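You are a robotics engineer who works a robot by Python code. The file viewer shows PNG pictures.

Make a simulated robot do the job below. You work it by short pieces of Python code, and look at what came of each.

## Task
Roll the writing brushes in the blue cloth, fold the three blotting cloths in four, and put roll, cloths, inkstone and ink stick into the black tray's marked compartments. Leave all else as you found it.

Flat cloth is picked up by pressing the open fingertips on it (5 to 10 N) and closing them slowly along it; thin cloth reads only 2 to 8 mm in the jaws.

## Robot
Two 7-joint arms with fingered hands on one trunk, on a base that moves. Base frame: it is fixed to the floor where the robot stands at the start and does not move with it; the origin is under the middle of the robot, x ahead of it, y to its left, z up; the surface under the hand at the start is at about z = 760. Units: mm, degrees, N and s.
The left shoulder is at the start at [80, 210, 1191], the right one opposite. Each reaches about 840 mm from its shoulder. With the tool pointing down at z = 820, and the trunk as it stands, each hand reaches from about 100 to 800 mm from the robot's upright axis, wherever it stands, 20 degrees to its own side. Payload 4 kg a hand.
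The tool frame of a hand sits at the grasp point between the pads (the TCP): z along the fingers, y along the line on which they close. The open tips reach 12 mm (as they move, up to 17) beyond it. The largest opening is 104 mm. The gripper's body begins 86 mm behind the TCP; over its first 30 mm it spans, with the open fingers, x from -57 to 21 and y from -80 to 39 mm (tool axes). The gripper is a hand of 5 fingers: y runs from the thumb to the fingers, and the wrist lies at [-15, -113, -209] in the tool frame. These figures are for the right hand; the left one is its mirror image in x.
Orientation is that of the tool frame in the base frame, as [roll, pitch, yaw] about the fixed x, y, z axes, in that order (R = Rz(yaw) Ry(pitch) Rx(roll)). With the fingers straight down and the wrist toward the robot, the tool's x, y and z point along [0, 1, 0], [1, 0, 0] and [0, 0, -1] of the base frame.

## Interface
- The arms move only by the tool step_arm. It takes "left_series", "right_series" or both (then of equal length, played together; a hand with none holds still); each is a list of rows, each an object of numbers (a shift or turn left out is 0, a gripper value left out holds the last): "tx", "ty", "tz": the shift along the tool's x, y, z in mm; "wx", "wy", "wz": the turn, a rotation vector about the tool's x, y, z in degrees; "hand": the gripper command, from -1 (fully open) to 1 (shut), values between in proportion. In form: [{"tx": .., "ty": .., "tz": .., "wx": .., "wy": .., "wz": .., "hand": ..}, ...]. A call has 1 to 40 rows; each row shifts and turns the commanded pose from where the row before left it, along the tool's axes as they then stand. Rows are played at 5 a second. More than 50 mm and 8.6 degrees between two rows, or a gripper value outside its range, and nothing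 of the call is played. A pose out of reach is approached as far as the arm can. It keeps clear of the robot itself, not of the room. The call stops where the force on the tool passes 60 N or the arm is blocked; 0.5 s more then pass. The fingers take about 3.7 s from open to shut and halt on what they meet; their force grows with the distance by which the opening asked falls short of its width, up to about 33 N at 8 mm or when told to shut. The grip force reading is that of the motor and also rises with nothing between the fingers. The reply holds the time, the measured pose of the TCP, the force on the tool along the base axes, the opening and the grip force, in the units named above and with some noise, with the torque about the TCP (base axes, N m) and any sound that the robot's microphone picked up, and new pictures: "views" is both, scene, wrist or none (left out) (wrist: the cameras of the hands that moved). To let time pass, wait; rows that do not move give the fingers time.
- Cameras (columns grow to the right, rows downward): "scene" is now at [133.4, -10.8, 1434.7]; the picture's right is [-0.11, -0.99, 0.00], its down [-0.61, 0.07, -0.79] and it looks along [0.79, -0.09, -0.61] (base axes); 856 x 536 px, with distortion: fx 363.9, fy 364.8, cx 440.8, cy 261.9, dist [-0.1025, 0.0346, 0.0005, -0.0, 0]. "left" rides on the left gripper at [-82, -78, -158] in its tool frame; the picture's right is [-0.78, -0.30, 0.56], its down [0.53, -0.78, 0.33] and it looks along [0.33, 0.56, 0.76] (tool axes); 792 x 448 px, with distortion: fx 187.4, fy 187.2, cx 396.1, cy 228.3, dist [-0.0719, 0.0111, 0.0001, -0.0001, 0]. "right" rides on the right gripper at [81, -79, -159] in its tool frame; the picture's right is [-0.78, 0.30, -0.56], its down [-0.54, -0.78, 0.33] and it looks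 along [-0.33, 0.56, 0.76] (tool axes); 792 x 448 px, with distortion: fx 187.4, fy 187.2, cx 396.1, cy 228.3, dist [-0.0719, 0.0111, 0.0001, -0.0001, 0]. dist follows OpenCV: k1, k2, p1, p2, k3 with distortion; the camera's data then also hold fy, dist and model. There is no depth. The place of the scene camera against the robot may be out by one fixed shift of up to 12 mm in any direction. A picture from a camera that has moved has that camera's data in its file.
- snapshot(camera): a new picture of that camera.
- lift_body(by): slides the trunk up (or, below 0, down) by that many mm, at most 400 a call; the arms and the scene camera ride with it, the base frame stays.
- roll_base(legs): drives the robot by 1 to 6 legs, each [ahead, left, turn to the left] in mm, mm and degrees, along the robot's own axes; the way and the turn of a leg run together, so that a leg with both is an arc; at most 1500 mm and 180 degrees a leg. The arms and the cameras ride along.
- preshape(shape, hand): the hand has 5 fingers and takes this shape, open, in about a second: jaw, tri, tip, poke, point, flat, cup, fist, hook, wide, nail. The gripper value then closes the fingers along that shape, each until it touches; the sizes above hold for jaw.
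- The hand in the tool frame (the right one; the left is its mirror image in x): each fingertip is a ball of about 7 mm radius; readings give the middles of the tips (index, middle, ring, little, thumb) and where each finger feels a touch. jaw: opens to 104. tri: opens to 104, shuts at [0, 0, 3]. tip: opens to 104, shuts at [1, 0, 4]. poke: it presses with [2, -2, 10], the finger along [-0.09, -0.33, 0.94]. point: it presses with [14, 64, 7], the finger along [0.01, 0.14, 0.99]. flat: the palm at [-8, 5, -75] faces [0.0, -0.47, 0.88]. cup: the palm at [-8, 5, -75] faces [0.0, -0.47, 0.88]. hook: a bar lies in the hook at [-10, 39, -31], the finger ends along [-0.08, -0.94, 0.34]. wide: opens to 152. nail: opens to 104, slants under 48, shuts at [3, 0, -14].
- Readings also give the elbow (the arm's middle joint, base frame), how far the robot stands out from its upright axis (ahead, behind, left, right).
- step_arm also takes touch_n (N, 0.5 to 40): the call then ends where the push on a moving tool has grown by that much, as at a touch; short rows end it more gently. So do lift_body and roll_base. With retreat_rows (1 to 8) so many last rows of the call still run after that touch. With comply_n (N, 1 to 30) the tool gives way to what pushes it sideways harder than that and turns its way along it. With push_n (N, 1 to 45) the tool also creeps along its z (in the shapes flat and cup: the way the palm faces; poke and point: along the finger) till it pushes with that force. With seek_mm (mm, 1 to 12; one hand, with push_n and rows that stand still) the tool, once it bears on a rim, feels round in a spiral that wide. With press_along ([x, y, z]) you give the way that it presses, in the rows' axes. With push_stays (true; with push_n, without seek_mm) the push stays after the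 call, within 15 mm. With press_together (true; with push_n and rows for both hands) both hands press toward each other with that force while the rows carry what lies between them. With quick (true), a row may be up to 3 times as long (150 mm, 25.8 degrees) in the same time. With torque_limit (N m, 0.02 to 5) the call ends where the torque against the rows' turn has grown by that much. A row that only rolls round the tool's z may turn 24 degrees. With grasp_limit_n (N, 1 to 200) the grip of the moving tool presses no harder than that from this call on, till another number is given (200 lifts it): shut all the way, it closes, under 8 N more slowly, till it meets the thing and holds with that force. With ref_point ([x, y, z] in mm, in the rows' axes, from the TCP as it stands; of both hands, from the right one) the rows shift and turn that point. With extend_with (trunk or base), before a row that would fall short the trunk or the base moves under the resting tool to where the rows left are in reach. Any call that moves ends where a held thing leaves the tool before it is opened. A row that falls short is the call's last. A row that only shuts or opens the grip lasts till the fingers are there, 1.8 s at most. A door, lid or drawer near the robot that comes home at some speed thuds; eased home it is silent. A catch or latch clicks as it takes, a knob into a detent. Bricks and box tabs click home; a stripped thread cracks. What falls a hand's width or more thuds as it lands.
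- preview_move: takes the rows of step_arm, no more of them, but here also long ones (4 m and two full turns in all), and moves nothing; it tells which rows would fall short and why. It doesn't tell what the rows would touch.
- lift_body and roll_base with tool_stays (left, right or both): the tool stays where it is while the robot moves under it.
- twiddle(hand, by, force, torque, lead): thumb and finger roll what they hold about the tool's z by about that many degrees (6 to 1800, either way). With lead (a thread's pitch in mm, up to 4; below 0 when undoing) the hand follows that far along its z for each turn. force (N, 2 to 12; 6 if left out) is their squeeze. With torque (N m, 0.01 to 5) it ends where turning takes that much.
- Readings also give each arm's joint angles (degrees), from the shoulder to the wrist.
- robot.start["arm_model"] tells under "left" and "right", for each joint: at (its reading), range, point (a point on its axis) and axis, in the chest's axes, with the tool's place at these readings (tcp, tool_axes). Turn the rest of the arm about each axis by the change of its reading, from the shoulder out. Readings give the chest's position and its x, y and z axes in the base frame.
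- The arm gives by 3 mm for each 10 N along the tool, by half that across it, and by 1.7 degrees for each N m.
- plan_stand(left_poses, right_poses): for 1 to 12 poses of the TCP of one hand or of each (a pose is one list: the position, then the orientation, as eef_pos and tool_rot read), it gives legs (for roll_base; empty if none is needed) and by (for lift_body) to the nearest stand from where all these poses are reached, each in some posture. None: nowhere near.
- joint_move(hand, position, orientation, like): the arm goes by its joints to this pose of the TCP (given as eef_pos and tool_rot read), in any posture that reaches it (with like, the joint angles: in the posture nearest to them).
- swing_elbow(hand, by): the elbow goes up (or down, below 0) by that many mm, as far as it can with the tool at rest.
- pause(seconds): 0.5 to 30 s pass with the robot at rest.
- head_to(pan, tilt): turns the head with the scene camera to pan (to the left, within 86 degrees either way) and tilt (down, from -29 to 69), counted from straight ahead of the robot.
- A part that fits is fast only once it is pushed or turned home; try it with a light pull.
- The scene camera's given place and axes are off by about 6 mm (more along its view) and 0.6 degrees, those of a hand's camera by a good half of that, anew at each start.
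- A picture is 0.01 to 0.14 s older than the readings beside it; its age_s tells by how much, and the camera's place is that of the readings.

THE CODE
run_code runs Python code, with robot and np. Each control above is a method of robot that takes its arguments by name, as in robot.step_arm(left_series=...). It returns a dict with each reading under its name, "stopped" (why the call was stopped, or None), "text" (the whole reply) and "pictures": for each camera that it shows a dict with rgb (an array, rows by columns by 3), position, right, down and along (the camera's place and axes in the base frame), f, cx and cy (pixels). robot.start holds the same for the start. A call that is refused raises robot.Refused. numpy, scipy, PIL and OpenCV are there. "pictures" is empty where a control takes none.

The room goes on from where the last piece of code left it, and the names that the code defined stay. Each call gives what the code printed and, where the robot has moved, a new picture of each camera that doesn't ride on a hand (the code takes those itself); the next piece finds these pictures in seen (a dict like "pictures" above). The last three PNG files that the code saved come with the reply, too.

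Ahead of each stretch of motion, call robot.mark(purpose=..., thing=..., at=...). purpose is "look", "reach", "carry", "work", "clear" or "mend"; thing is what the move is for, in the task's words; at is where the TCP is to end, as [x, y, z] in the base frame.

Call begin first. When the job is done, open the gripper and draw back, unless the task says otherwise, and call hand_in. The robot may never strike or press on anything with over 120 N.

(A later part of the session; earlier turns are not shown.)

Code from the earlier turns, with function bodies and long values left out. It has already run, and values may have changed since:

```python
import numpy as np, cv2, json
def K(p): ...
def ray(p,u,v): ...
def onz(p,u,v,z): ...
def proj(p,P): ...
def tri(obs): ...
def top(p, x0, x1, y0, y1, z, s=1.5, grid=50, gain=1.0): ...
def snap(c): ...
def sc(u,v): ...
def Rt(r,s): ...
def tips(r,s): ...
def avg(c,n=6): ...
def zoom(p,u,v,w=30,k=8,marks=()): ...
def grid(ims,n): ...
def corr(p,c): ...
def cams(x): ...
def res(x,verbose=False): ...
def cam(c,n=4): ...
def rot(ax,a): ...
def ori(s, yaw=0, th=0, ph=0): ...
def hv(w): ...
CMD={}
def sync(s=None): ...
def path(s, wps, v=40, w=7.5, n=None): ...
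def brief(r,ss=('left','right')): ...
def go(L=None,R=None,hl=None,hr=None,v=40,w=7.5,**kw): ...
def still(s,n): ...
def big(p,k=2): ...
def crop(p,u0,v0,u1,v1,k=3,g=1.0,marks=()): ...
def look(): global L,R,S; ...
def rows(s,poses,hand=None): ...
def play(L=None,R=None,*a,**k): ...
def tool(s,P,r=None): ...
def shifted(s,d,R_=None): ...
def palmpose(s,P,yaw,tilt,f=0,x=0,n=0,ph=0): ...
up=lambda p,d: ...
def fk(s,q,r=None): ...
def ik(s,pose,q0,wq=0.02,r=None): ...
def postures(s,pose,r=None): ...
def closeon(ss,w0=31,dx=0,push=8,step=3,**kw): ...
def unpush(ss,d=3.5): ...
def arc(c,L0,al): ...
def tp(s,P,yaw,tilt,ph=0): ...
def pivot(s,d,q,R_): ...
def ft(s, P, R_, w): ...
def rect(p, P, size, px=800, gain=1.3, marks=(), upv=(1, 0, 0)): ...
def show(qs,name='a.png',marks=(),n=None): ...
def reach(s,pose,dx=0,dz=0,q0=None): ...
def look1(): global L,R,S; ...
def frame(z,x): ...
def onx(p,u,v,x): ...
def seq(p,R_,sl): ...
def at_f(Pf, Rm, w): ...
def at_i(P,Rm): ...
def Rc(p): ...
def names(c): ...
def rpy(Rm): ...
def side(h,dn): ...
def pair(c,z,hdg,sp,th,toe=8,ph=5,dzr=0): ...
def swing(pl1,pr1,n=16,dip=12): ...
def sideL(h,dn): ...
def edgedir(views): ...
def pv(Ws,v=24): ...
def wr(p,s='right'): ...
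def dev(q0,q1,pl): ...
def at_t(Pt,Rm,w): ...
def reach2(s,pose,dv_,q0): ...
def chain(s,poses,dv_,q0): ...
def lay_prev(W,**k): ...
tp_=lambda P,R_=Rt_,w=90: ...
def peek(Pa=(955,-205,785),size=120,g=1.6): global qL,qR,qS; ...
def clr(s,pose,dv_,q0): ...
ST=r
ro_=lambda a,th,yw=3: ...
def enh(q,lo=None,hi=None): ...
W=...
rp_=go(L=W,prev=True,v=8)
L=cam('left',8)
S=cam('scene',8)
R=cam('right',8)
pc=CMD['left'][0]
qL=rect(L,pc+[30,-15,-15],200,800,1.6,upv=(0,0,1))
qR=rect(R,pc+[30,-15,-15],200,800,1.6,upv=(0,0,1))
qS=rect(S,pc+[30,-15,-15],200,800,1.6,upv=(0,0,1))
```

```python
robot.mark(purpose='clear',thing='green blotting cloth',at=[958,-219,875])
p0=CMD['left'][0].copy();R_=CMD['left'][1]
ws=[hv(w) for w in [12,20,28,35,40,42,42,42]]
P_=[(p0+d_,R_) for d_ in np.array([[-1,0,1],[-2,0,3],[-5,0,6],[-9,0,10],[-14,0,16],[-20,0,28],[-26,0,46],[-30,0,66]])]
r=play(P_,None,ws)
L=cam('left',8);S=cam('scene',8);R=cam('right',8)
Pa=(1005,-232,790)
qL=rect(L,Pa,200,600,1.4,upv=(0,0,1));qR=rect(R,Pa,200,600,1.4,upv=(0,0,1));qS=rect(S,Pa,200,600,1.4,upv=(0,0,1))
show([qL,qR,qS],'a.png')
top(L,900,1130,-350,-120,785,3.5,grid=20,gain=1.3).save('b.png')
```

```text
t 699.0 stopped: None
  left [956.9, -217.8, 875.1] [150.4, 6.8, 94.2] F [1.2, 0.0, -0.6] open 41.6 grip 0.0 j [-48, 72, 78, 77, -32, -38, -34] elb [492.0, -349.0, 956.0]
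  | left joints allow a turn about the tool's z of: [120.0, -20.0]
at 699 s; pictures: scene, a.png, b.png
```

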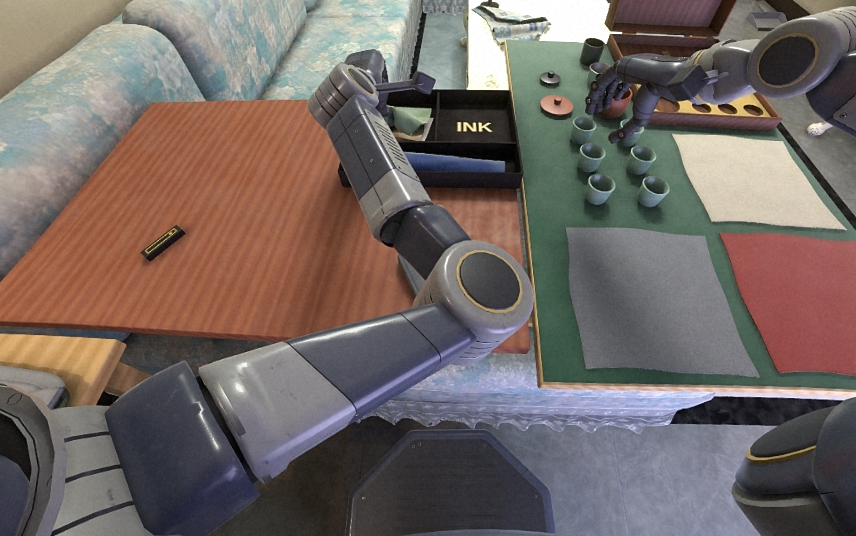

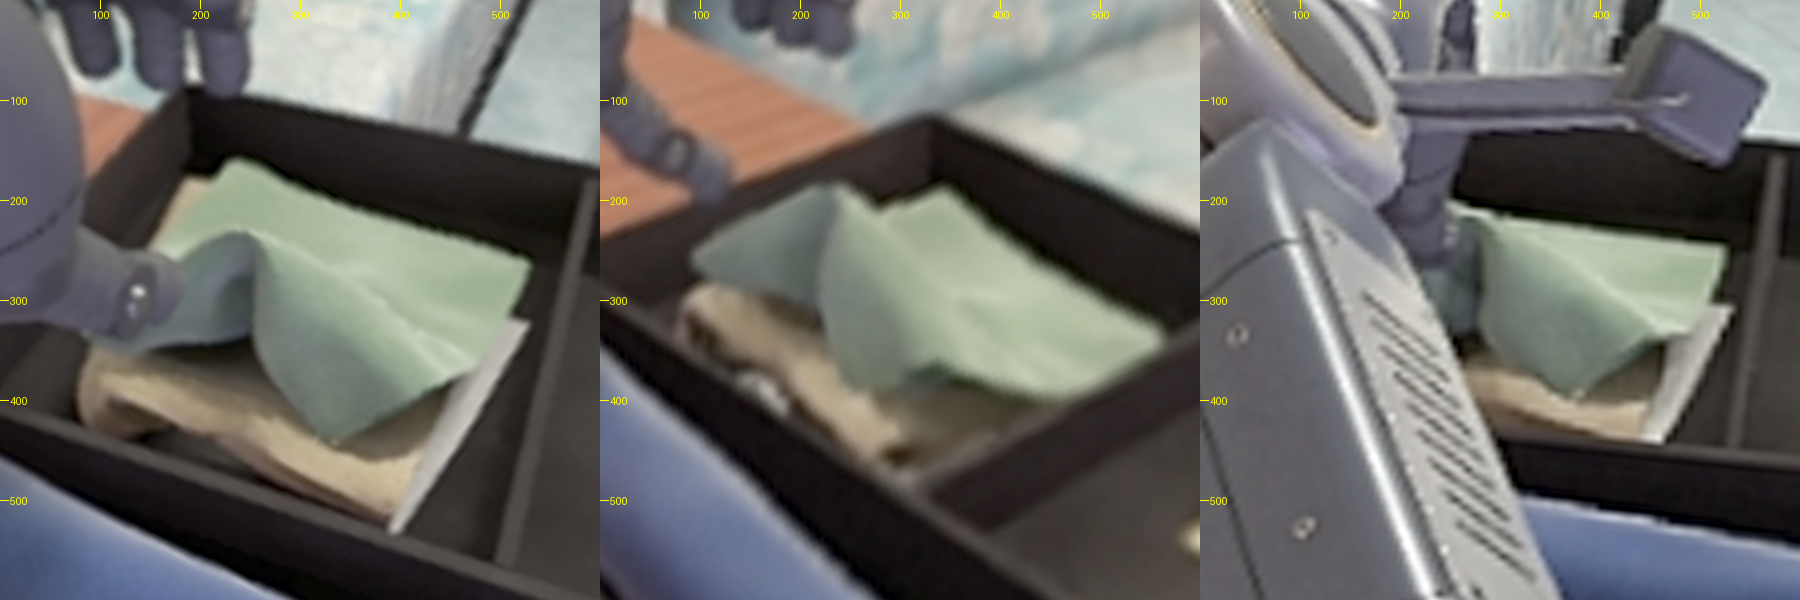

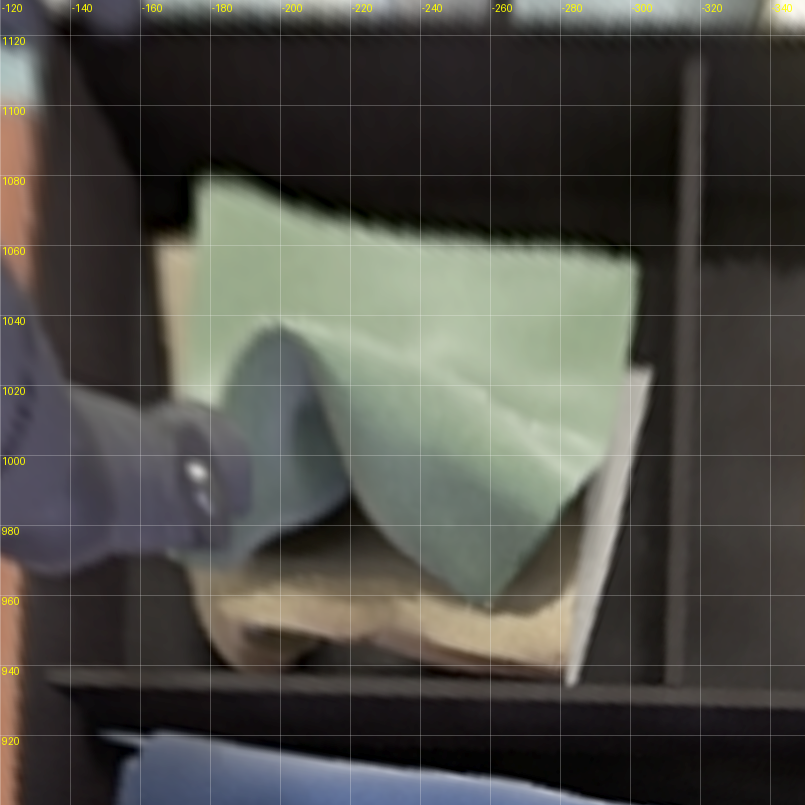

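```python
print(tri([(qL,243,232),(qR,235,185),(qS,280,218)]),tri([(qL,335,443),(qR,265,395),(qS,378,400)]))
robot.mark(purpose='work',thing='green blotting cloth (pat flat)',at=[977,-224,797])
Rpz=ori('left',-2,-5,0)
W=[((990,-220,880),ori('left',1,-14,2)),((1012,-221,858),Rpz),((1009,-221,843),Rpz)]
W2=[((994,-222,828),Rpz),((983,-224,813),Rpz),((977,-226,800),Rpz),((976,-228,792),Rpz)]
q=chain('left',W+W2,[0,0,0],ST['left_joint angles'])
rp_=go(L=W+W2,prev=True,v=10)
n_=max(len(path('left',W,12,5)),8)
r=play(path('left',W,12,5,n_),None,[hv(w) for w in np.r_[np.linspace(36,6,n_-2),6,6]])
look();Pa=(990,-228,805)
qL=rect(L,Pa,170,600,1.5,upv=(0,0,1));qR=rect(R,Pa,170,600,1.5,upv=(0,0,1));qS=rect(S,Pa,170,600,1.5,upv=(0,0,1))
show([qL,qR,qS],'a.png')
```

```text
(array([ 979.11522546, -227.71170076,  839.26942205]), [2.9, 1.6, 1.8]) (array([ 958.06707778, -262.18412614,  786.83489932]), [3.0, 2.1, 1.6])
[990, -220, 880] ([-33, 81, 71, 53, -53, -51, -20], 0.0, [552, -304, 999])
[1012, -221, 858] ([-21, 85, 67, 29, -61, -55, -9], 0.0, [587, -250, 1016])
[1009, -221, 843] ([-22, 83, 68, 31, -60, -54, -11], 0.0, [584, -253, 1008])
[994, -222, 828] ([-26, 80, 69, 38, -58, -54, -15], 0.0, [572, -271, 994])
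[983, -224, 813] ([-28, 78, 70, 43, -56, -53, -17], 0.0, [563, -282, 983])
[977, -226, 800] ([-30, 76, 71, 45, -55, -53, -18], 0.0, [558, -287, 974])
[976, -228, 792] ([-30, 76, 71, 45, -55, -52, -18], 0.0, [556, -287, 970])
every row is in reach
left fingertips at the last pose, as now bent (base frame): [[1003.0, -234.0, 791.0], [1004.0, -217.0, 791.0], [1005.0, -201.0, 795.0], [1006.0, -185.0, 807.0], [946.0, -226.0, 787.0]]
t 701.5 stopped: None
  left [1008.4, -220.0, 844.3] [175.1, 0.0, 88.0] F [1.6, -0.1, 0.0] open 10.0 grip 5.1 j [-23, 85, 74, 32, -65, -53, -13] elb [582.0, -259.0, 1018.0]
  | left joints allow a turn about the tool's z of: [40.0, -40.0]
at 701 s; pictures: scene, a.png
```

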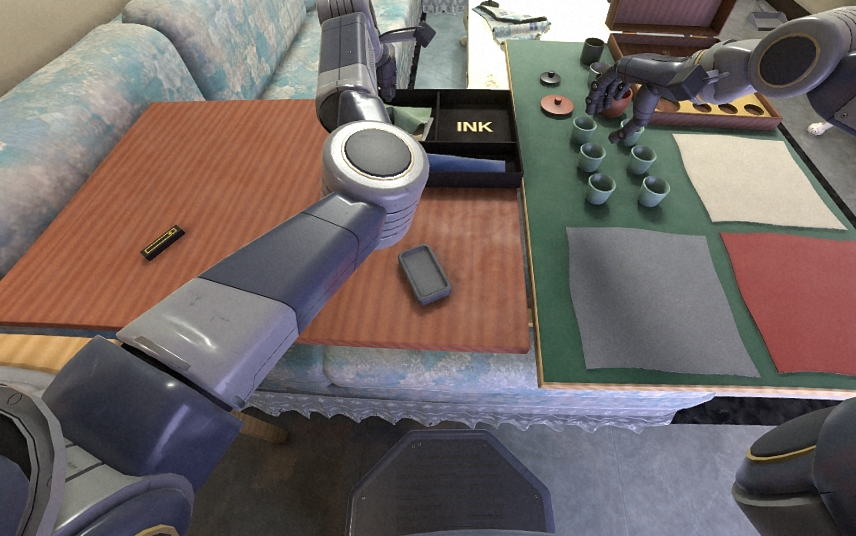

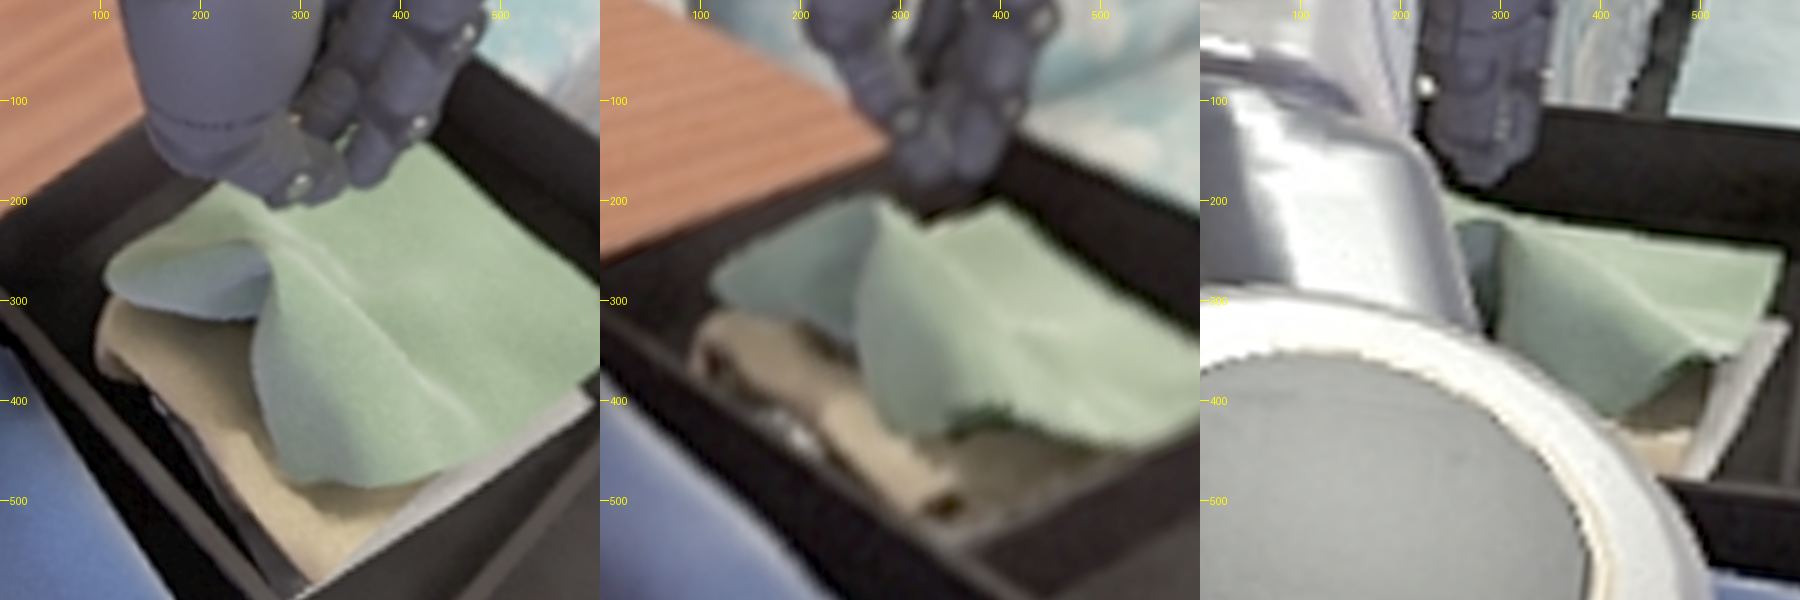

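```python
X_,er_=tri([(qL,250,243),(qR,272,200),(qS,295,222)]);print(X_.round(),er_)
W2=[((997,-223,828),Rpz),((985,-225,813),Rpz),((977,-227,800),Rpz),((975,-229,792),Rpz)]
r=go(L=W2,v=6,w=3,touch_n=5)
print(tips(r,'left').round(1))
look();Pa=(990,-232,795)
qL=rect(L,Pa,190,600,1.5,upv=(0,0,1));qR=rect(R,Pa,190,600,1.5,upv=(0,0,1));qS=rect(S,Pa,190,600,1.5,upv=(0,0,1))
show([qL,qR,qS],'a.png')
```

```text
[ 980. -226.  839.] [4.2, 1.6, 3.0]
t 705.0 stopped: None
  left [974.3, -228.5, 793.1] [175.2, 0.0, 87.9] F [1.2, 0.2, 1.2] open 6.4 grip 0.1 j [-32, 78, 76, 46, -58, -51, -20] elb [553.0, -294.0, 982.0]
  | left joints allow a turn about the tool's z of: [50.0, -60.0]
[[ 984.7 -234.8  790.2]
 [ 985.  -217.9  790. ]
 [ 986.6 -201.5  793.7]
 [ 987.8 -186.1  806.2]
 [ 963.9 -227.9  789.7]]
at 705 s; pictures: scene, a.png
```

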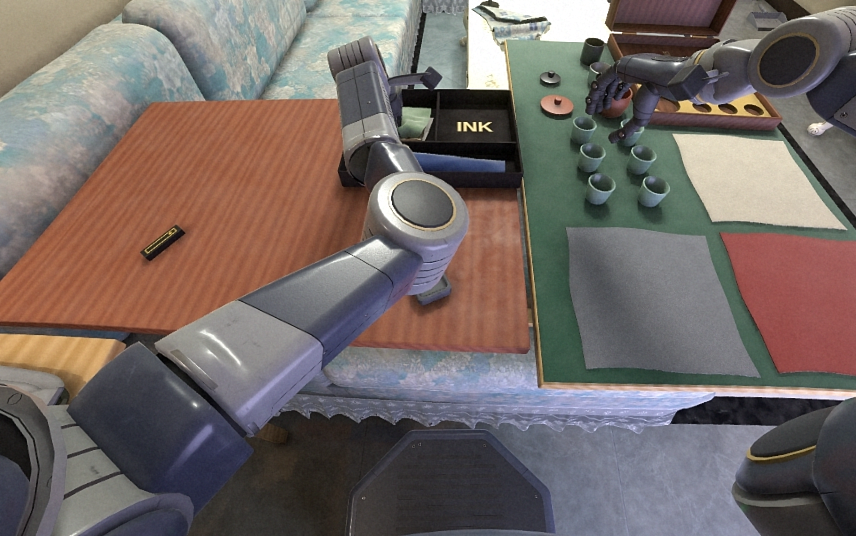

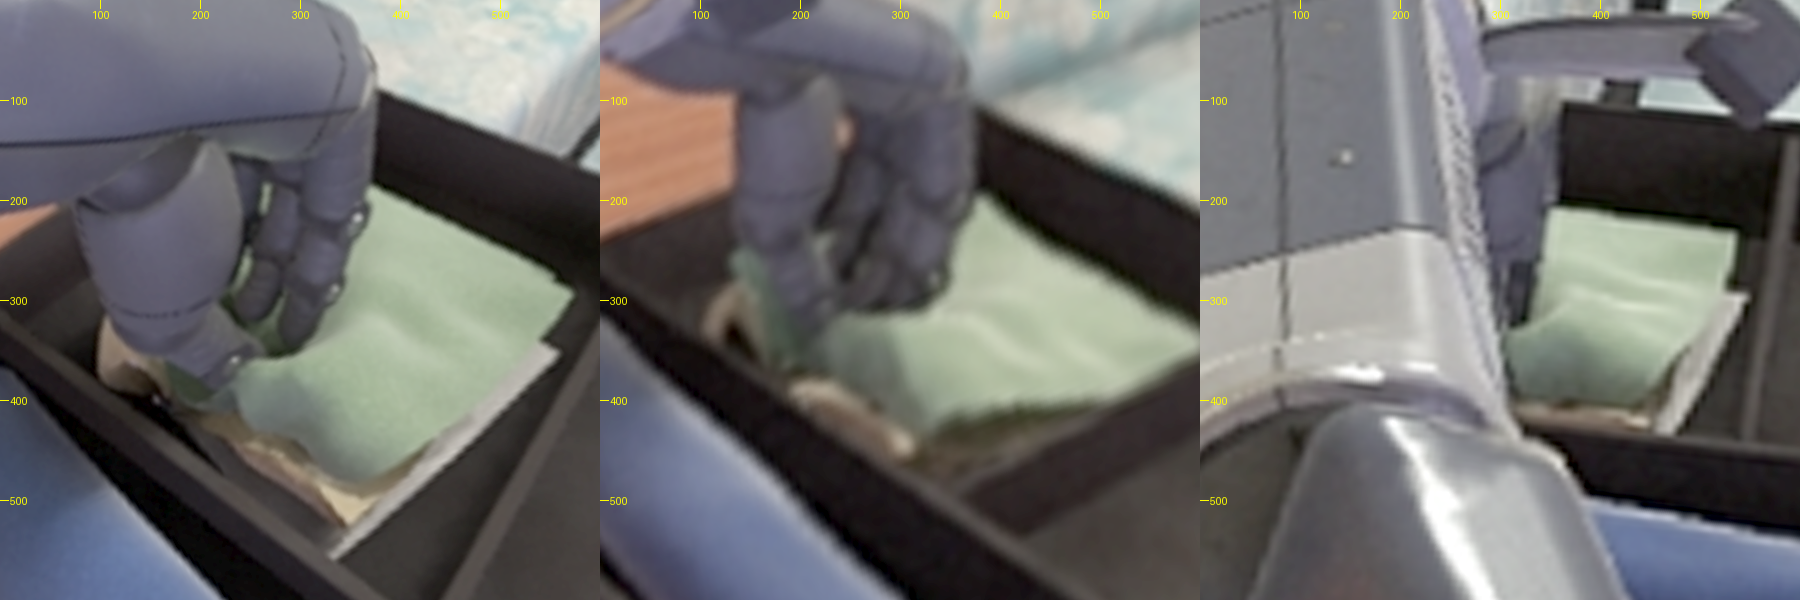

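```python
robot.mark(purpose='clear',thing='green blotting cloth',at=[950,-205,875])
W=[((974,-228,820),Rpz),((950,-205,875),ori('left',2,-12,1))]
n_=len(path('left',W,14,4))
r=go(L=W,hl=[hv(w) for w in np.r_[6,6,6,np.linspace(14,38,n_-3)]],v=14,w=4)
L=cam('left',8);S=cam('scene',8);R=cam('right',8)
Pa=(1005,-232,790)
qL=rect(L,Pa,200,600,1.4,upv=(0,0,1));qR=rect(R,Pa,200,600,1.4,upv=(0,0,1));qS=rect(S,Pa,200,600,1.4,upv=(0,0,1))
show([qL,qR,qS],'a.png')
top(L,900,1130,-350,-120,790,3.5,grid=20,gain=1.3).save('b.png')
```

```text
t 707.3 stopped: None
  left [949.1, -204.2, 875.9] [168.0, 1.0, 92.0] F [2.4, -0.6, -0.1] open 36.8 grip 0.0 j [-40, 82, 76, 66, -56, -54, -27] elb [530.0, -330.0, 1006.0]
  | left joints allow a turn about the tool's z of: [80.0, -80.0]
at 707 s; pictures: scene, a.png, b.png
```

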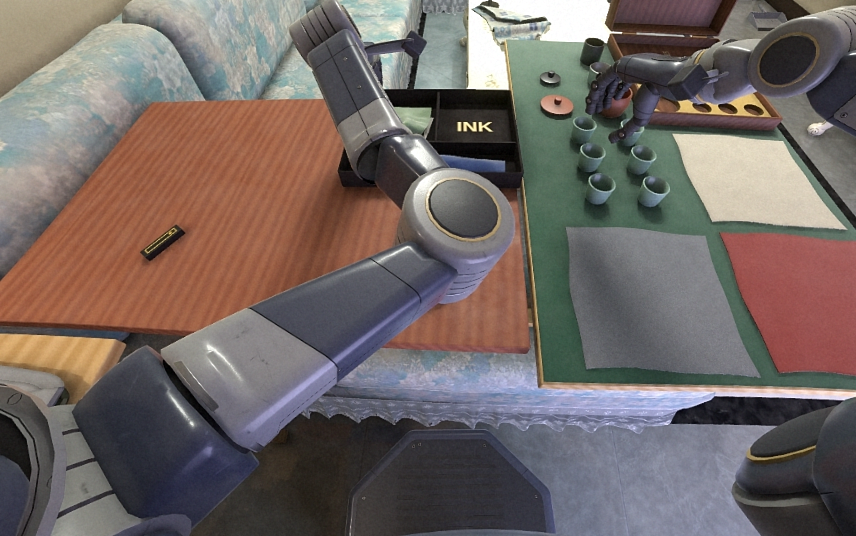

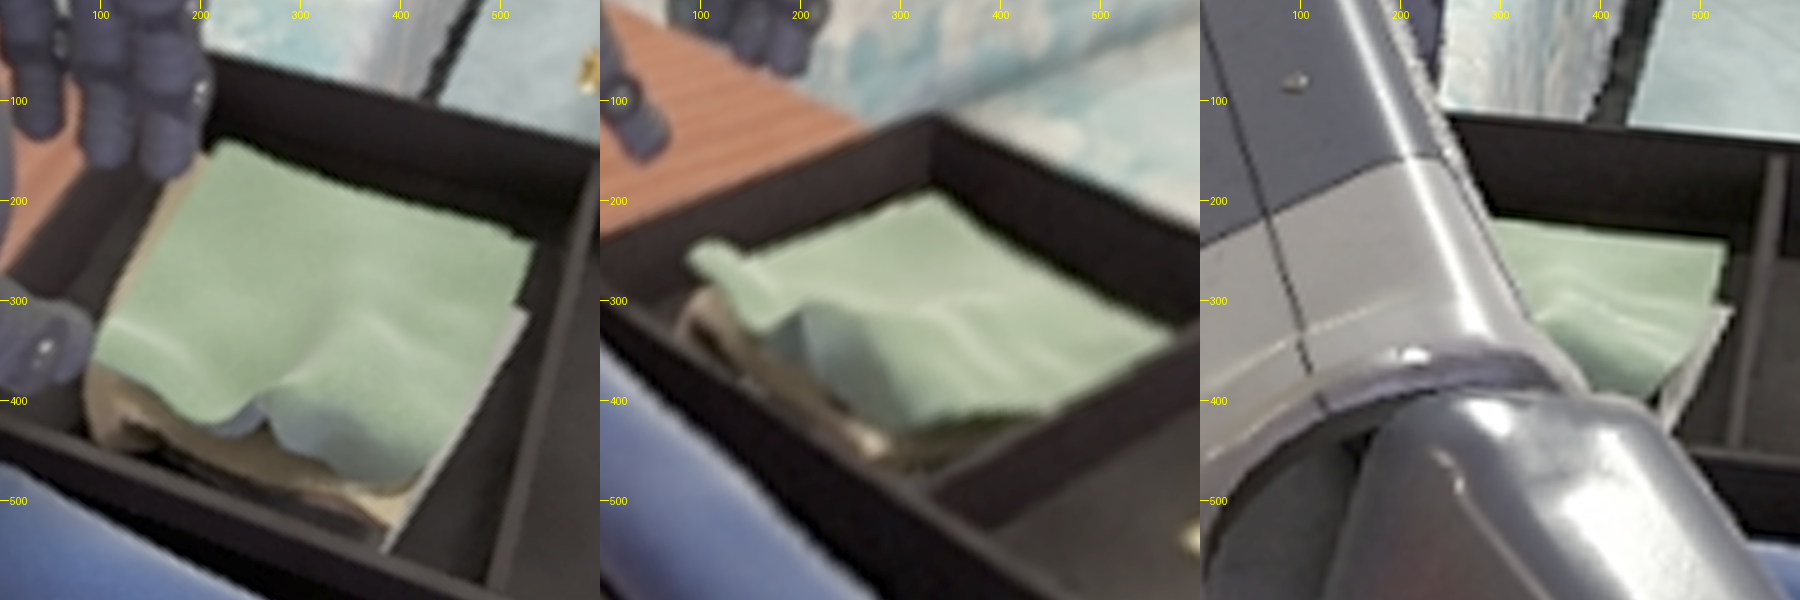

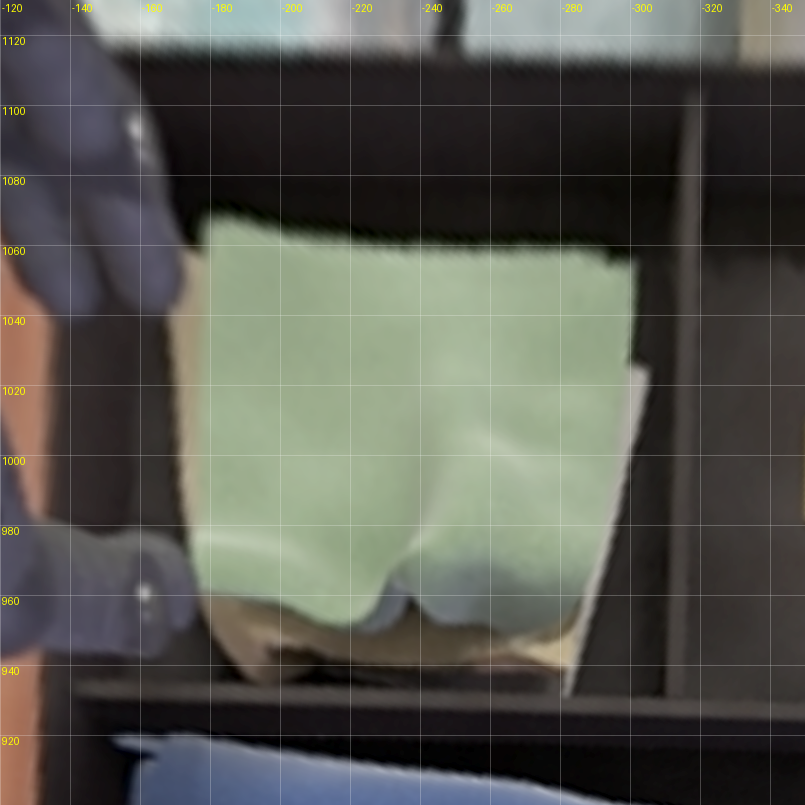

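```python
print('bump',tri([(qL,262,398),(qR,205,308)]))
print('left',tri([(qL,97,355),(qR,85,257)]),tri([(qL,110,320),(qR,112,240)]))
print('dip',tri([(qL,215,425),(qR,158,333)]))
print('nr',tri([(qL,365,488),(qR,300,430)]))
print('fl',tri([(qL,222,142),(qR,325,190)]))
print('fr',tri([(qL,533,243),(qR,575,335)]))
```

```text
bump (array([ 956.79320794, -238.25898626,  808.93008855]), [1.1, 1.1])
left (array([ 952.5881702 , -187.02082702,  809.05473044]), [0.8, 0.8]) (array([ 964.6700245 , -185.63262355,  810.16219956]), [0.6, 0.6])
dip (array([ 948.78595406, -225.74691523,  798.26563929]), [0.3, 0.3])
nr (array([ 957.94074969, -273.28167669,  778.23441066]), [5.2, 5.2])
fl (array([1069.99112585, -178.2984861 ,  787.98766086]), [1.2, 1.2])
fr (array([1063.78908321, -301.96575786,  781.05639318]), [0.5, 0.5])
at 707 s; pictures: none, as the robot has not moved
```

```python
Rst=ori('right',113,-4,1);Rsk=ori('left',54,-2,1)
WL=[((860,-20,900),ori('left',22,-10,1)),((735,150,860),ori('left',48,-4,1)),((716,174,815),Rsk)]
WR=[((770,-480,915),ori('right',55,-12,4)),((670,-330,875),ori('right',100,-6,2)),((642,-298,825),Rst)]
print('left');q=chain('left',WL+[((716,174,773),Rsk),((760,120,860),ori('left',35,-4,1)),((880,-150,880),ori('left',0,-4,1)),((972,-378,850),ori('left',-15,-4,1)),((972,-378,783),ori('left',-15,-4,1))],[0,0,0],ST['left_joint angles'])
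print('right');q=chain('right',WR+[((642,-298,775),Rst),((690,-320,860),ori('right',90,-4,1)),((850,-380,870),ori('right',35,-6,1)),((1030,-408,840),ori('right',0,-9,1)),((1030,-408,781),ori('right',-2,-9,1))],[0,0,0],ST['right_joint angles'])
rp_=go(WL,WR,prev=True,v=25,w=6)
top(S,660,780,110,240,772,5,grid=10,gain=1.3).save('b.png')
```

```text
left
[860, -20, 900] ([-33, 85, 77, 87, -58, -63, -34], 0.0, [556, -304, 1018])
[735, 150, 860] ([-16, 83, 81, 95, -61, -64, -34], 0.0, [596, -226, 1010])
[716, 174, 815] ([-13, 79, 86, 94, -60, -61, -30], 0.0, [598, -210, 991])
[716, 174, 773] ([-13, 74, 90, 92, -54, -56, -31], 0.0, [592, -211, 969])
[760, 120, 860] ([-17, 83, 82, 94, -55, -69, -44], 0.0, [595, -231, 1012])
[880, -150, 880] ([-39, 85, 78, 79, -56, -69, -41], 0.0, [535, -330, 1021])
[972, -378, 850] ([-33, 86, 71, 27, -64, -54, -9], 0.0, [555, -306, 1022])
[972, -378, 783] ([-32, 79, 72, 24, -63, -47, -8], 0.0, [554, -299, 990])
right
[770, -480, 915] ([55, 90, -81, 89, 113, -55, -26], 0.0, [471, -804, 1047])
[670, -330, 875] ([30, 87, -82, 86, 118, -69, -48], 0.0, [564, -715, 1029])
[642, -298, 825] ([23, 82, -86, 84, 116, -69, -57], 0.0, [582, -680, 1007])
[642, -298, 775] ([23, 77, -90, 83, 112, -66, -61], 0.0, [577, -678, 982])
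[690, -320, 860] ([30, 87, -85, 88, 111, -61, -37], 0.0, [567, -711, 1035])
[850, -380, 870] ([29, 92, -89, 78, 80, -49, 18], 0.0, [567, -711, 1060])
[1030, -408, 840] ([-1, 89, -95, 21, 72, -45, 32], 0.0, [616, -559, 1045])
[1030, -408, 781] ([-4, 83, -97, 16, 70, -40, 36], 0.0, [614, -544, 1016])
every row is in reach
left fingertips at the last pose, as now bent (base frame): [[736.0, 193.0, 812.0], [722.0, 203.0, 811.0], [709.0, 212.0, 815.0], [697.0, 223.0, 827.0], [700.0, 154.0, 811.0]]
right fingertips at the last pose, as now bent (base frame): [[625.0, -275.0, 823.0], [641.0, -267.0, 823.0], [655.0, -261.0, 825.0], [669.0, -255.0, 838.0], [653.0, -325.0, 820.0]]
at 707 s; pictures: scene, b.png
```

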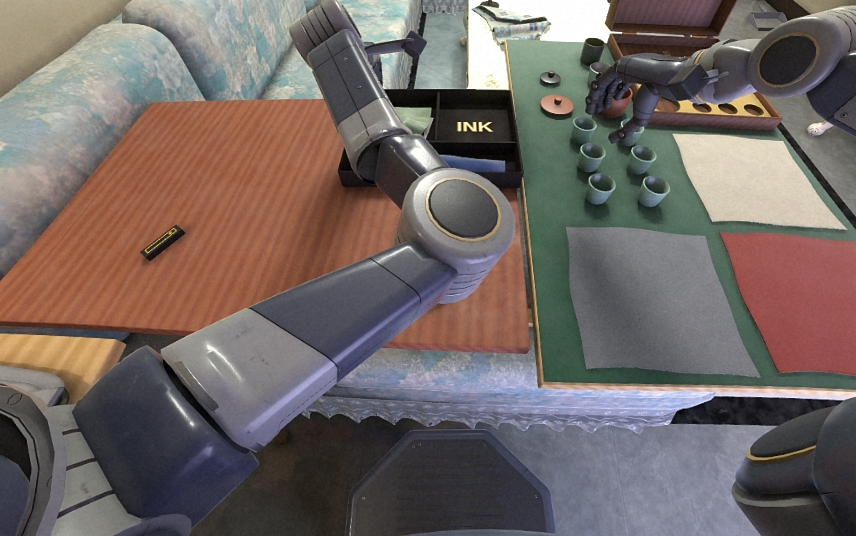

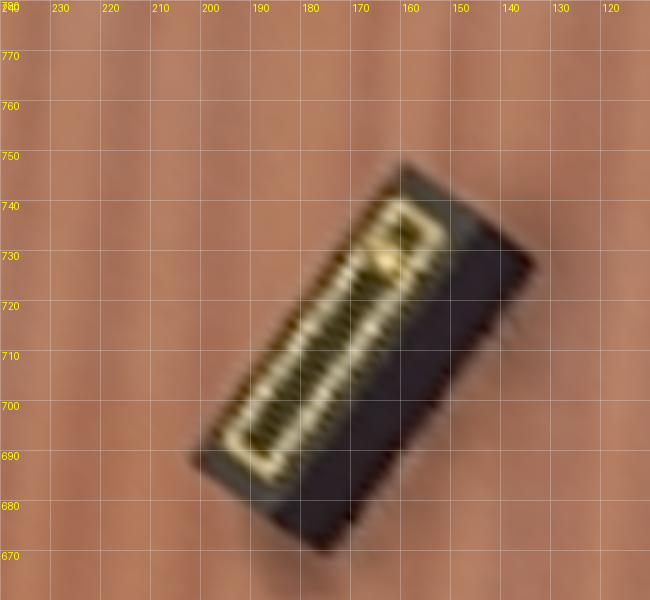

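```python
robot.mark(purpose='reach',thing='inkstone (right hand) and ink stick (left hand)',at=[642,-298,773])
Rsk=ori('left',54,-2,1)
WL=[((860,-20,900),ori('left',22,-10,1)),((730,150,855),ori('left',48,-4,1)),((712,173,808),Rsk)]
WR=[((770,-480,915),ori('right',55,-12,4)),((670,-330,875),ori('right',100,-6,2)),((642,-298,822),Rst)]
n_=max(len(path('left',WL,25,6)),len(path('right',WR,25,6)))
r=go(WL,WR,hl=hv(40),hr=[hv(w) for w in np.linspace(45,78,n_)],v=25,w=6)
look()
grid([top(R,570,720,-375,-225,778,4.5,grid=10,gain=1.3),top(L,650,780,100,250,772,4.5,grid=10,gain=1.3)],2).save('b.png')
show([rect(R,(642,-298,785),200,700,1.4,upv=(0,0,1)),rect(L,(712,173,780),160,700,1.4,upv=(0,0,1))],'a.png')
print(tips(r,'right').round());print(tips(r,'left').round())
```

```text
t 713.4 stopped: None
  left [711.6, 175.1, 808.0] [178.3, 1.0, 144.0] F [1.9, -0.6, 0.1] open 39.6 grip 0.0 j [-13, 78, 86, 95, -58, -61, -31] elb [596.0, -209.0, 987.0]
  right [642.4, -297.8, 822.3] [175.9, -1.0, -157.0] F [1.2, 0.7, 1.0] open 75.8 grip 0.0 j [24, 82, -86, 85, 115, -69, -57] elb [579.0, -681.0, 1006.0]
  | left joints allow a turn about the tool's z of: [160.0, -130.0]
  | right joints allow a turn about the tool's z of: [130.0, -120.0]
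[[ 619. -258.  822.]
 [ 635. -251.  821.]
 [ 650. -245.  824.]
 [ 665. -238.  839.]
 [ 660. -340.  815.]]
[[732. 194. 805.]
 [719. 203. 804.]
 [706. 213. 808.]
 [694. 224. 820.]
 [695. 153. 805.]]
at 713 s; pictures: scene, b.png, a.png
```

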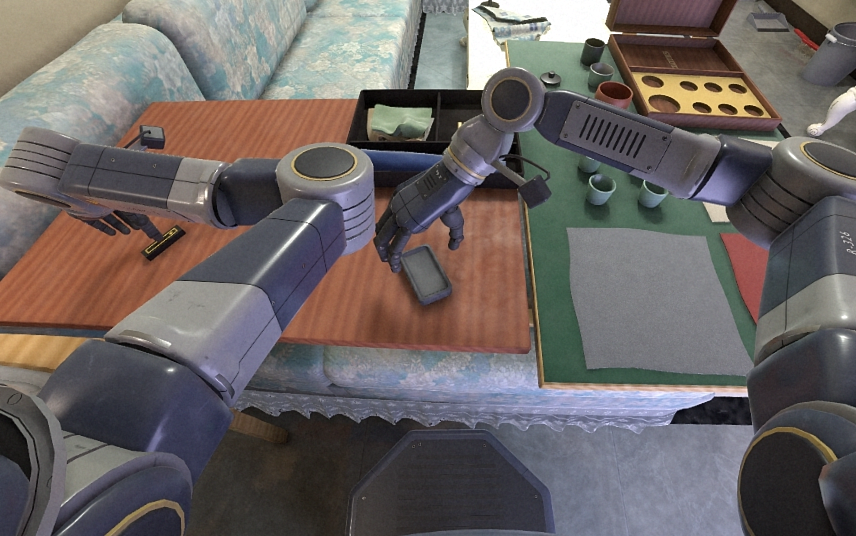

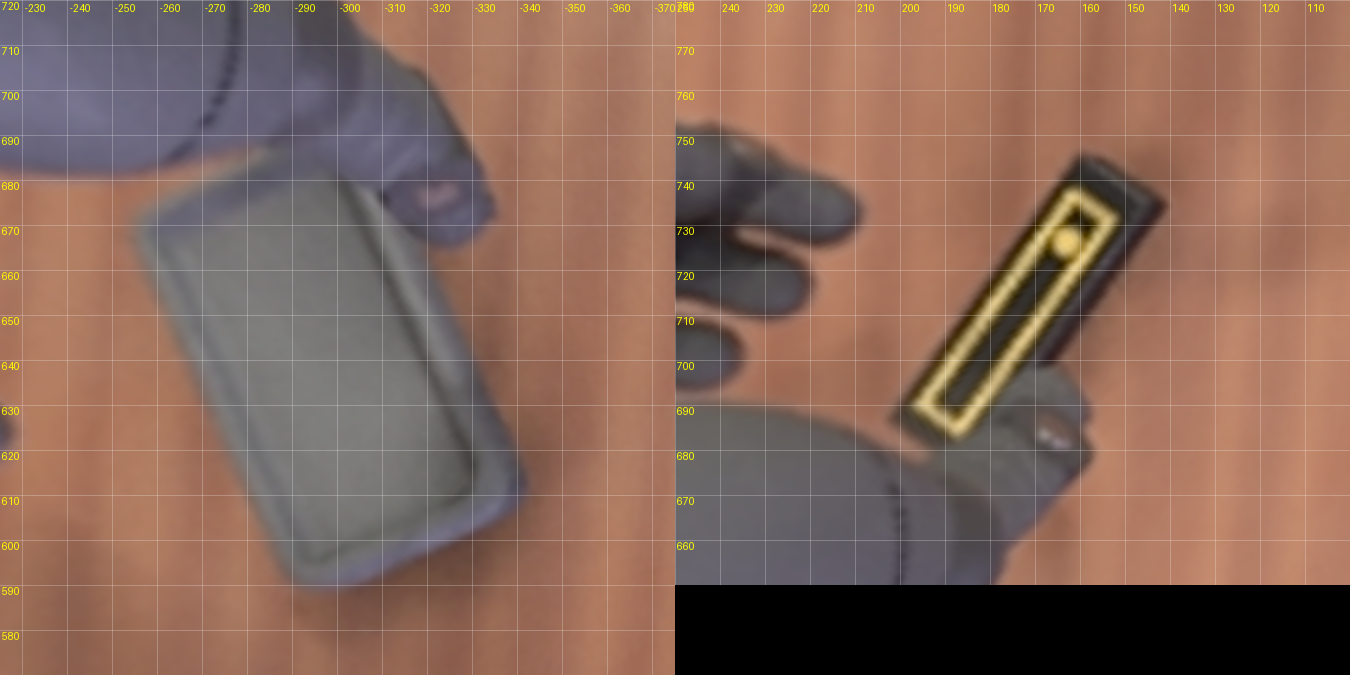

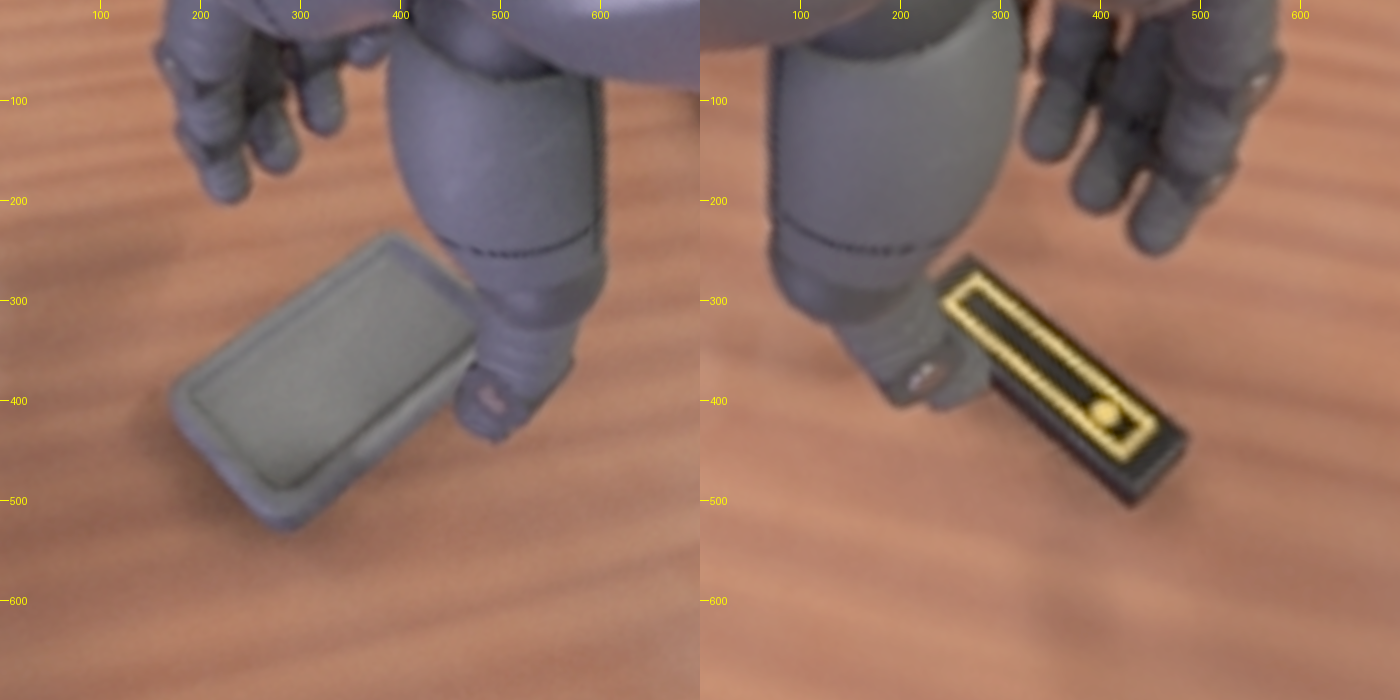

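```python
Rst=ori('right',114.5,-2.5,1);Rsk=ori('left',54,-1.5,1)
r=go([((713,172,790),Rsk),((713,172,774),Rsk)],[((638,-296,795),Rst),((638,-296,776.5),Rst)],v=12,w=4)
print(tips(r,'right').round(1));print(tips(r,'left').round(1))
pl_=CMD['left'][0].copy();pr_=CMD['right'][0].copy()
n_=10
PL_=[(pl_+[0,0,-1.0*min(i+1,4)/4],Rsk) for i in range(n_)];PR_=[(pr_+[0,0,-2.3*min(i+1,5)/5],Rst) for i in range(n_)]
r=play(PL_,PR_,[hv(w) for w in [35,30,26,22,18,14,10,6,4,4]],[hv(w) for w in [72,66,61,56,52,48,44,40,38,38]],grasp_limit_n=14)
print(tips(r,'right').round(1));print(tips(r,'left').round(1))
look()
show([rect(R,(642,-298,775),200,700,1.4,upv=(0,0,1)),rect(L,(712,173,772),160,700,1.4,upv=(0,0,1))],'a.png')
```

```text
t 714.9 stopped: None
  left [712.4, 173.9, 773.8] [178.3, 1.0, 144.0] F [0.6, -0.1, 0.6] open 39.6 grip 0.1 j [-13, 75, 90, 94, -54, -57, -32] elb [592.0, -211.0, 972.0]
  right [638.2, -296.2, 776.2] [177.6, -0.7, -155.6] F [-0.1, -0.3, 1.8] open 75.8 grip 0.0 j [22, 78, -91, 84, 112, -66, -60] elb [579.0, -675.0, 988.0]
  | left joints allow a turn about the tool's z of: [160.0, -140.0]
  | right joints allow a turn about the tool's z of: [130.0, -120.0]
[[ 613.6 -256.9  774.2]
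 [ 629.5 -249.9  773.4]
 [ 644.6 -243.3  776.9]
 [ 658.6 -235.8  791.9]
 [ 657.  -338.6  770.2]]
[[732.5 192.9 771.3]
 [719.5 202.1 770.2]
 [706.5 212.1 773.9]
 [694.3 222.9 786.1]
 [695.6 151.9 770.7]]
t 718.7 stopped: None
  left [712.3, 174.2, 773.0] [178.2, 1.0, 144.0] F [0.8, 0.3, 1.6] open 20.8 grip 13.7 j [-13, 75, 90, 94, -54, -57, -32] elb [592.0, -211.0, 971.0]
  right [638.1, -295.6, 774.2] [177.6, -0.8, -155.6] F [0.3, -0.1, 2.3] open 50.2 grip 14.3 j [22, 78, -91, 84, 112, -66, -60] elb [579.0, -674.0, 987.0]
  | left_mean force: [0.73, -0.22, 0.78]
  | left_touch: [[-6.4, 13.2, 3.2], [10.0, 11.5, 3.3], [27.2, 10.5, 0.1], -, [0.2, -8.1, 2.5]]
  | right_mean force: [0.3, -0.16, 2.27]
  | right_touch: [[5.2, 27.9, 4.1], [-11.0, 28.6, 2.1], [-28.1, 28.1, -0.3], -, [0.0, -27.1, 2.3]]
  | left joints allow a turn about the tool's z of: [160.0, -140.0]
  | right joints allow a turn about the tool's z of: [130.0, -120.0]
[[ 618.5 -267.6  772.1]
 [ 634.4 -260.   772. ]
 [ 650.5 -254.2  775. ]
 [ 664.9 -249.5  786.6]
 [ 650.5 -324.4  769.4]]
[[726.8 184.9 770.9]
 [713.5 195.  770.4]
 [699.2 203.3 772.3]
 [686.8 211.2 784.5]
 [705.2 163.4 771.8]]
at 719 s; pictures: scene, a.png
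```

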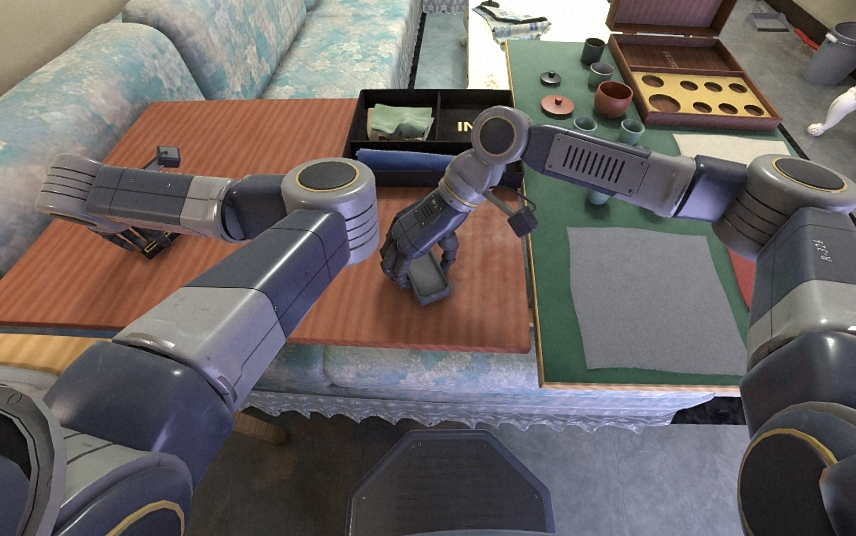

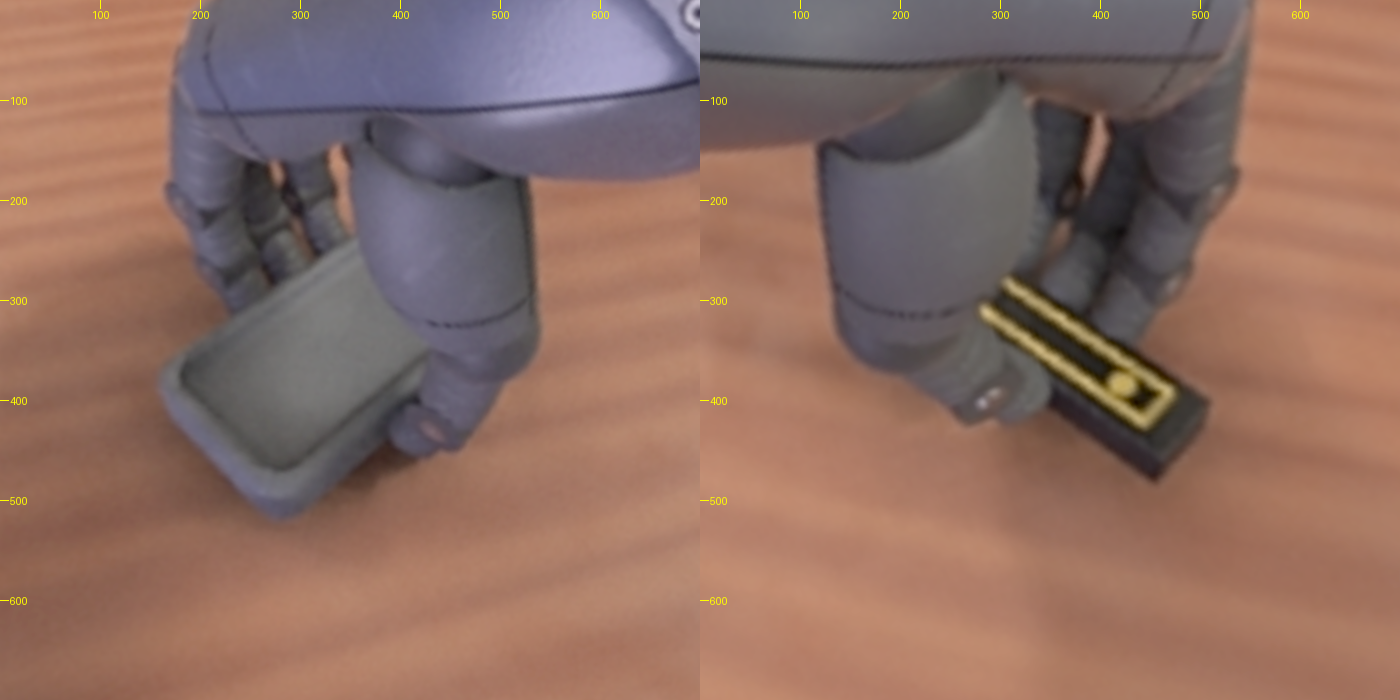

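```python
robot.mark(purpose='carry',thing='inkstone',at=[1031,-410,781])
Rin=ori('right',-2.3,-8,1)
WR=[((641,-297,805),Rst),((680,-312,850),ori('right',98,-3,1)),((780,-350,868),ori('right',58,-4,1)),((910,-390,866),ori('right',18,-6,1)),((1020,-409,845),ori('right',-1,-8,1)),((1030,-410,820),Rin)]
rp_=go(R=WR+[((1031,-410,779),Rin)],prev=True,v=20,w=6)
if 'every row' in rp_['text']: r=go(R=WR,v=20,w=6)
print(tips(r,'right').round(1))
look()
show([rect(R,(1025,-400,790),230,700,1.8,upv=(0,0,1)),rect(S,(1015,-400,790),230,700,1.8,upv=(0,0,1))],'a.png')
top(R,900,1130,-500,-290,797,3.5,grid=20,gain=2).save('b.png')
```

```text
every row is in reach
right fingertips at the last pose, as now bent (base frame): [[1064.0, -406.0, 780.0], [1064.0, -423.0, 781.0], [1063.0, -440.0, 784.0], [1058.0, -455.0, 795.0], [1000.0, -409.0, 772.0]]
t 726.1 stopped: None
  right [1029.7, -410.8, 820.6] [171.9, -1.0, 87.9] F [-0.2, 0.7, -1.0] open 50.0 grip 14.2 j [-2, 89, -106, 22, 80, -43, 37] elb [616.0, -556.0, 1053.0]
  | left_touch: [[-6.5, 12.0, 3.0], [10.8, 10.8, 3.4], [27.1, 10.3, 0.9], -, [-0.4, -8.2, 2.5]]
  | right_touch: [[6.1, 28.6, 3.7], [-11.0, 27.9, 2.8], [-27.3, 28.4, 0.4], -, [0.0, -26.3, 3.1]]
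  | right joints allow a turn about the tool's z of: [20.0, -30.0]
[[1063.6 -405.9  821.9]
 [1063.2 -423.5  821.7]
 [1060.9 -440.4  824.5]
 [1057.5 -455.4  835.8]
 [ 999.1 -409.   812.7]]
at 726 s; pictures: scene, a.png, b.png
```

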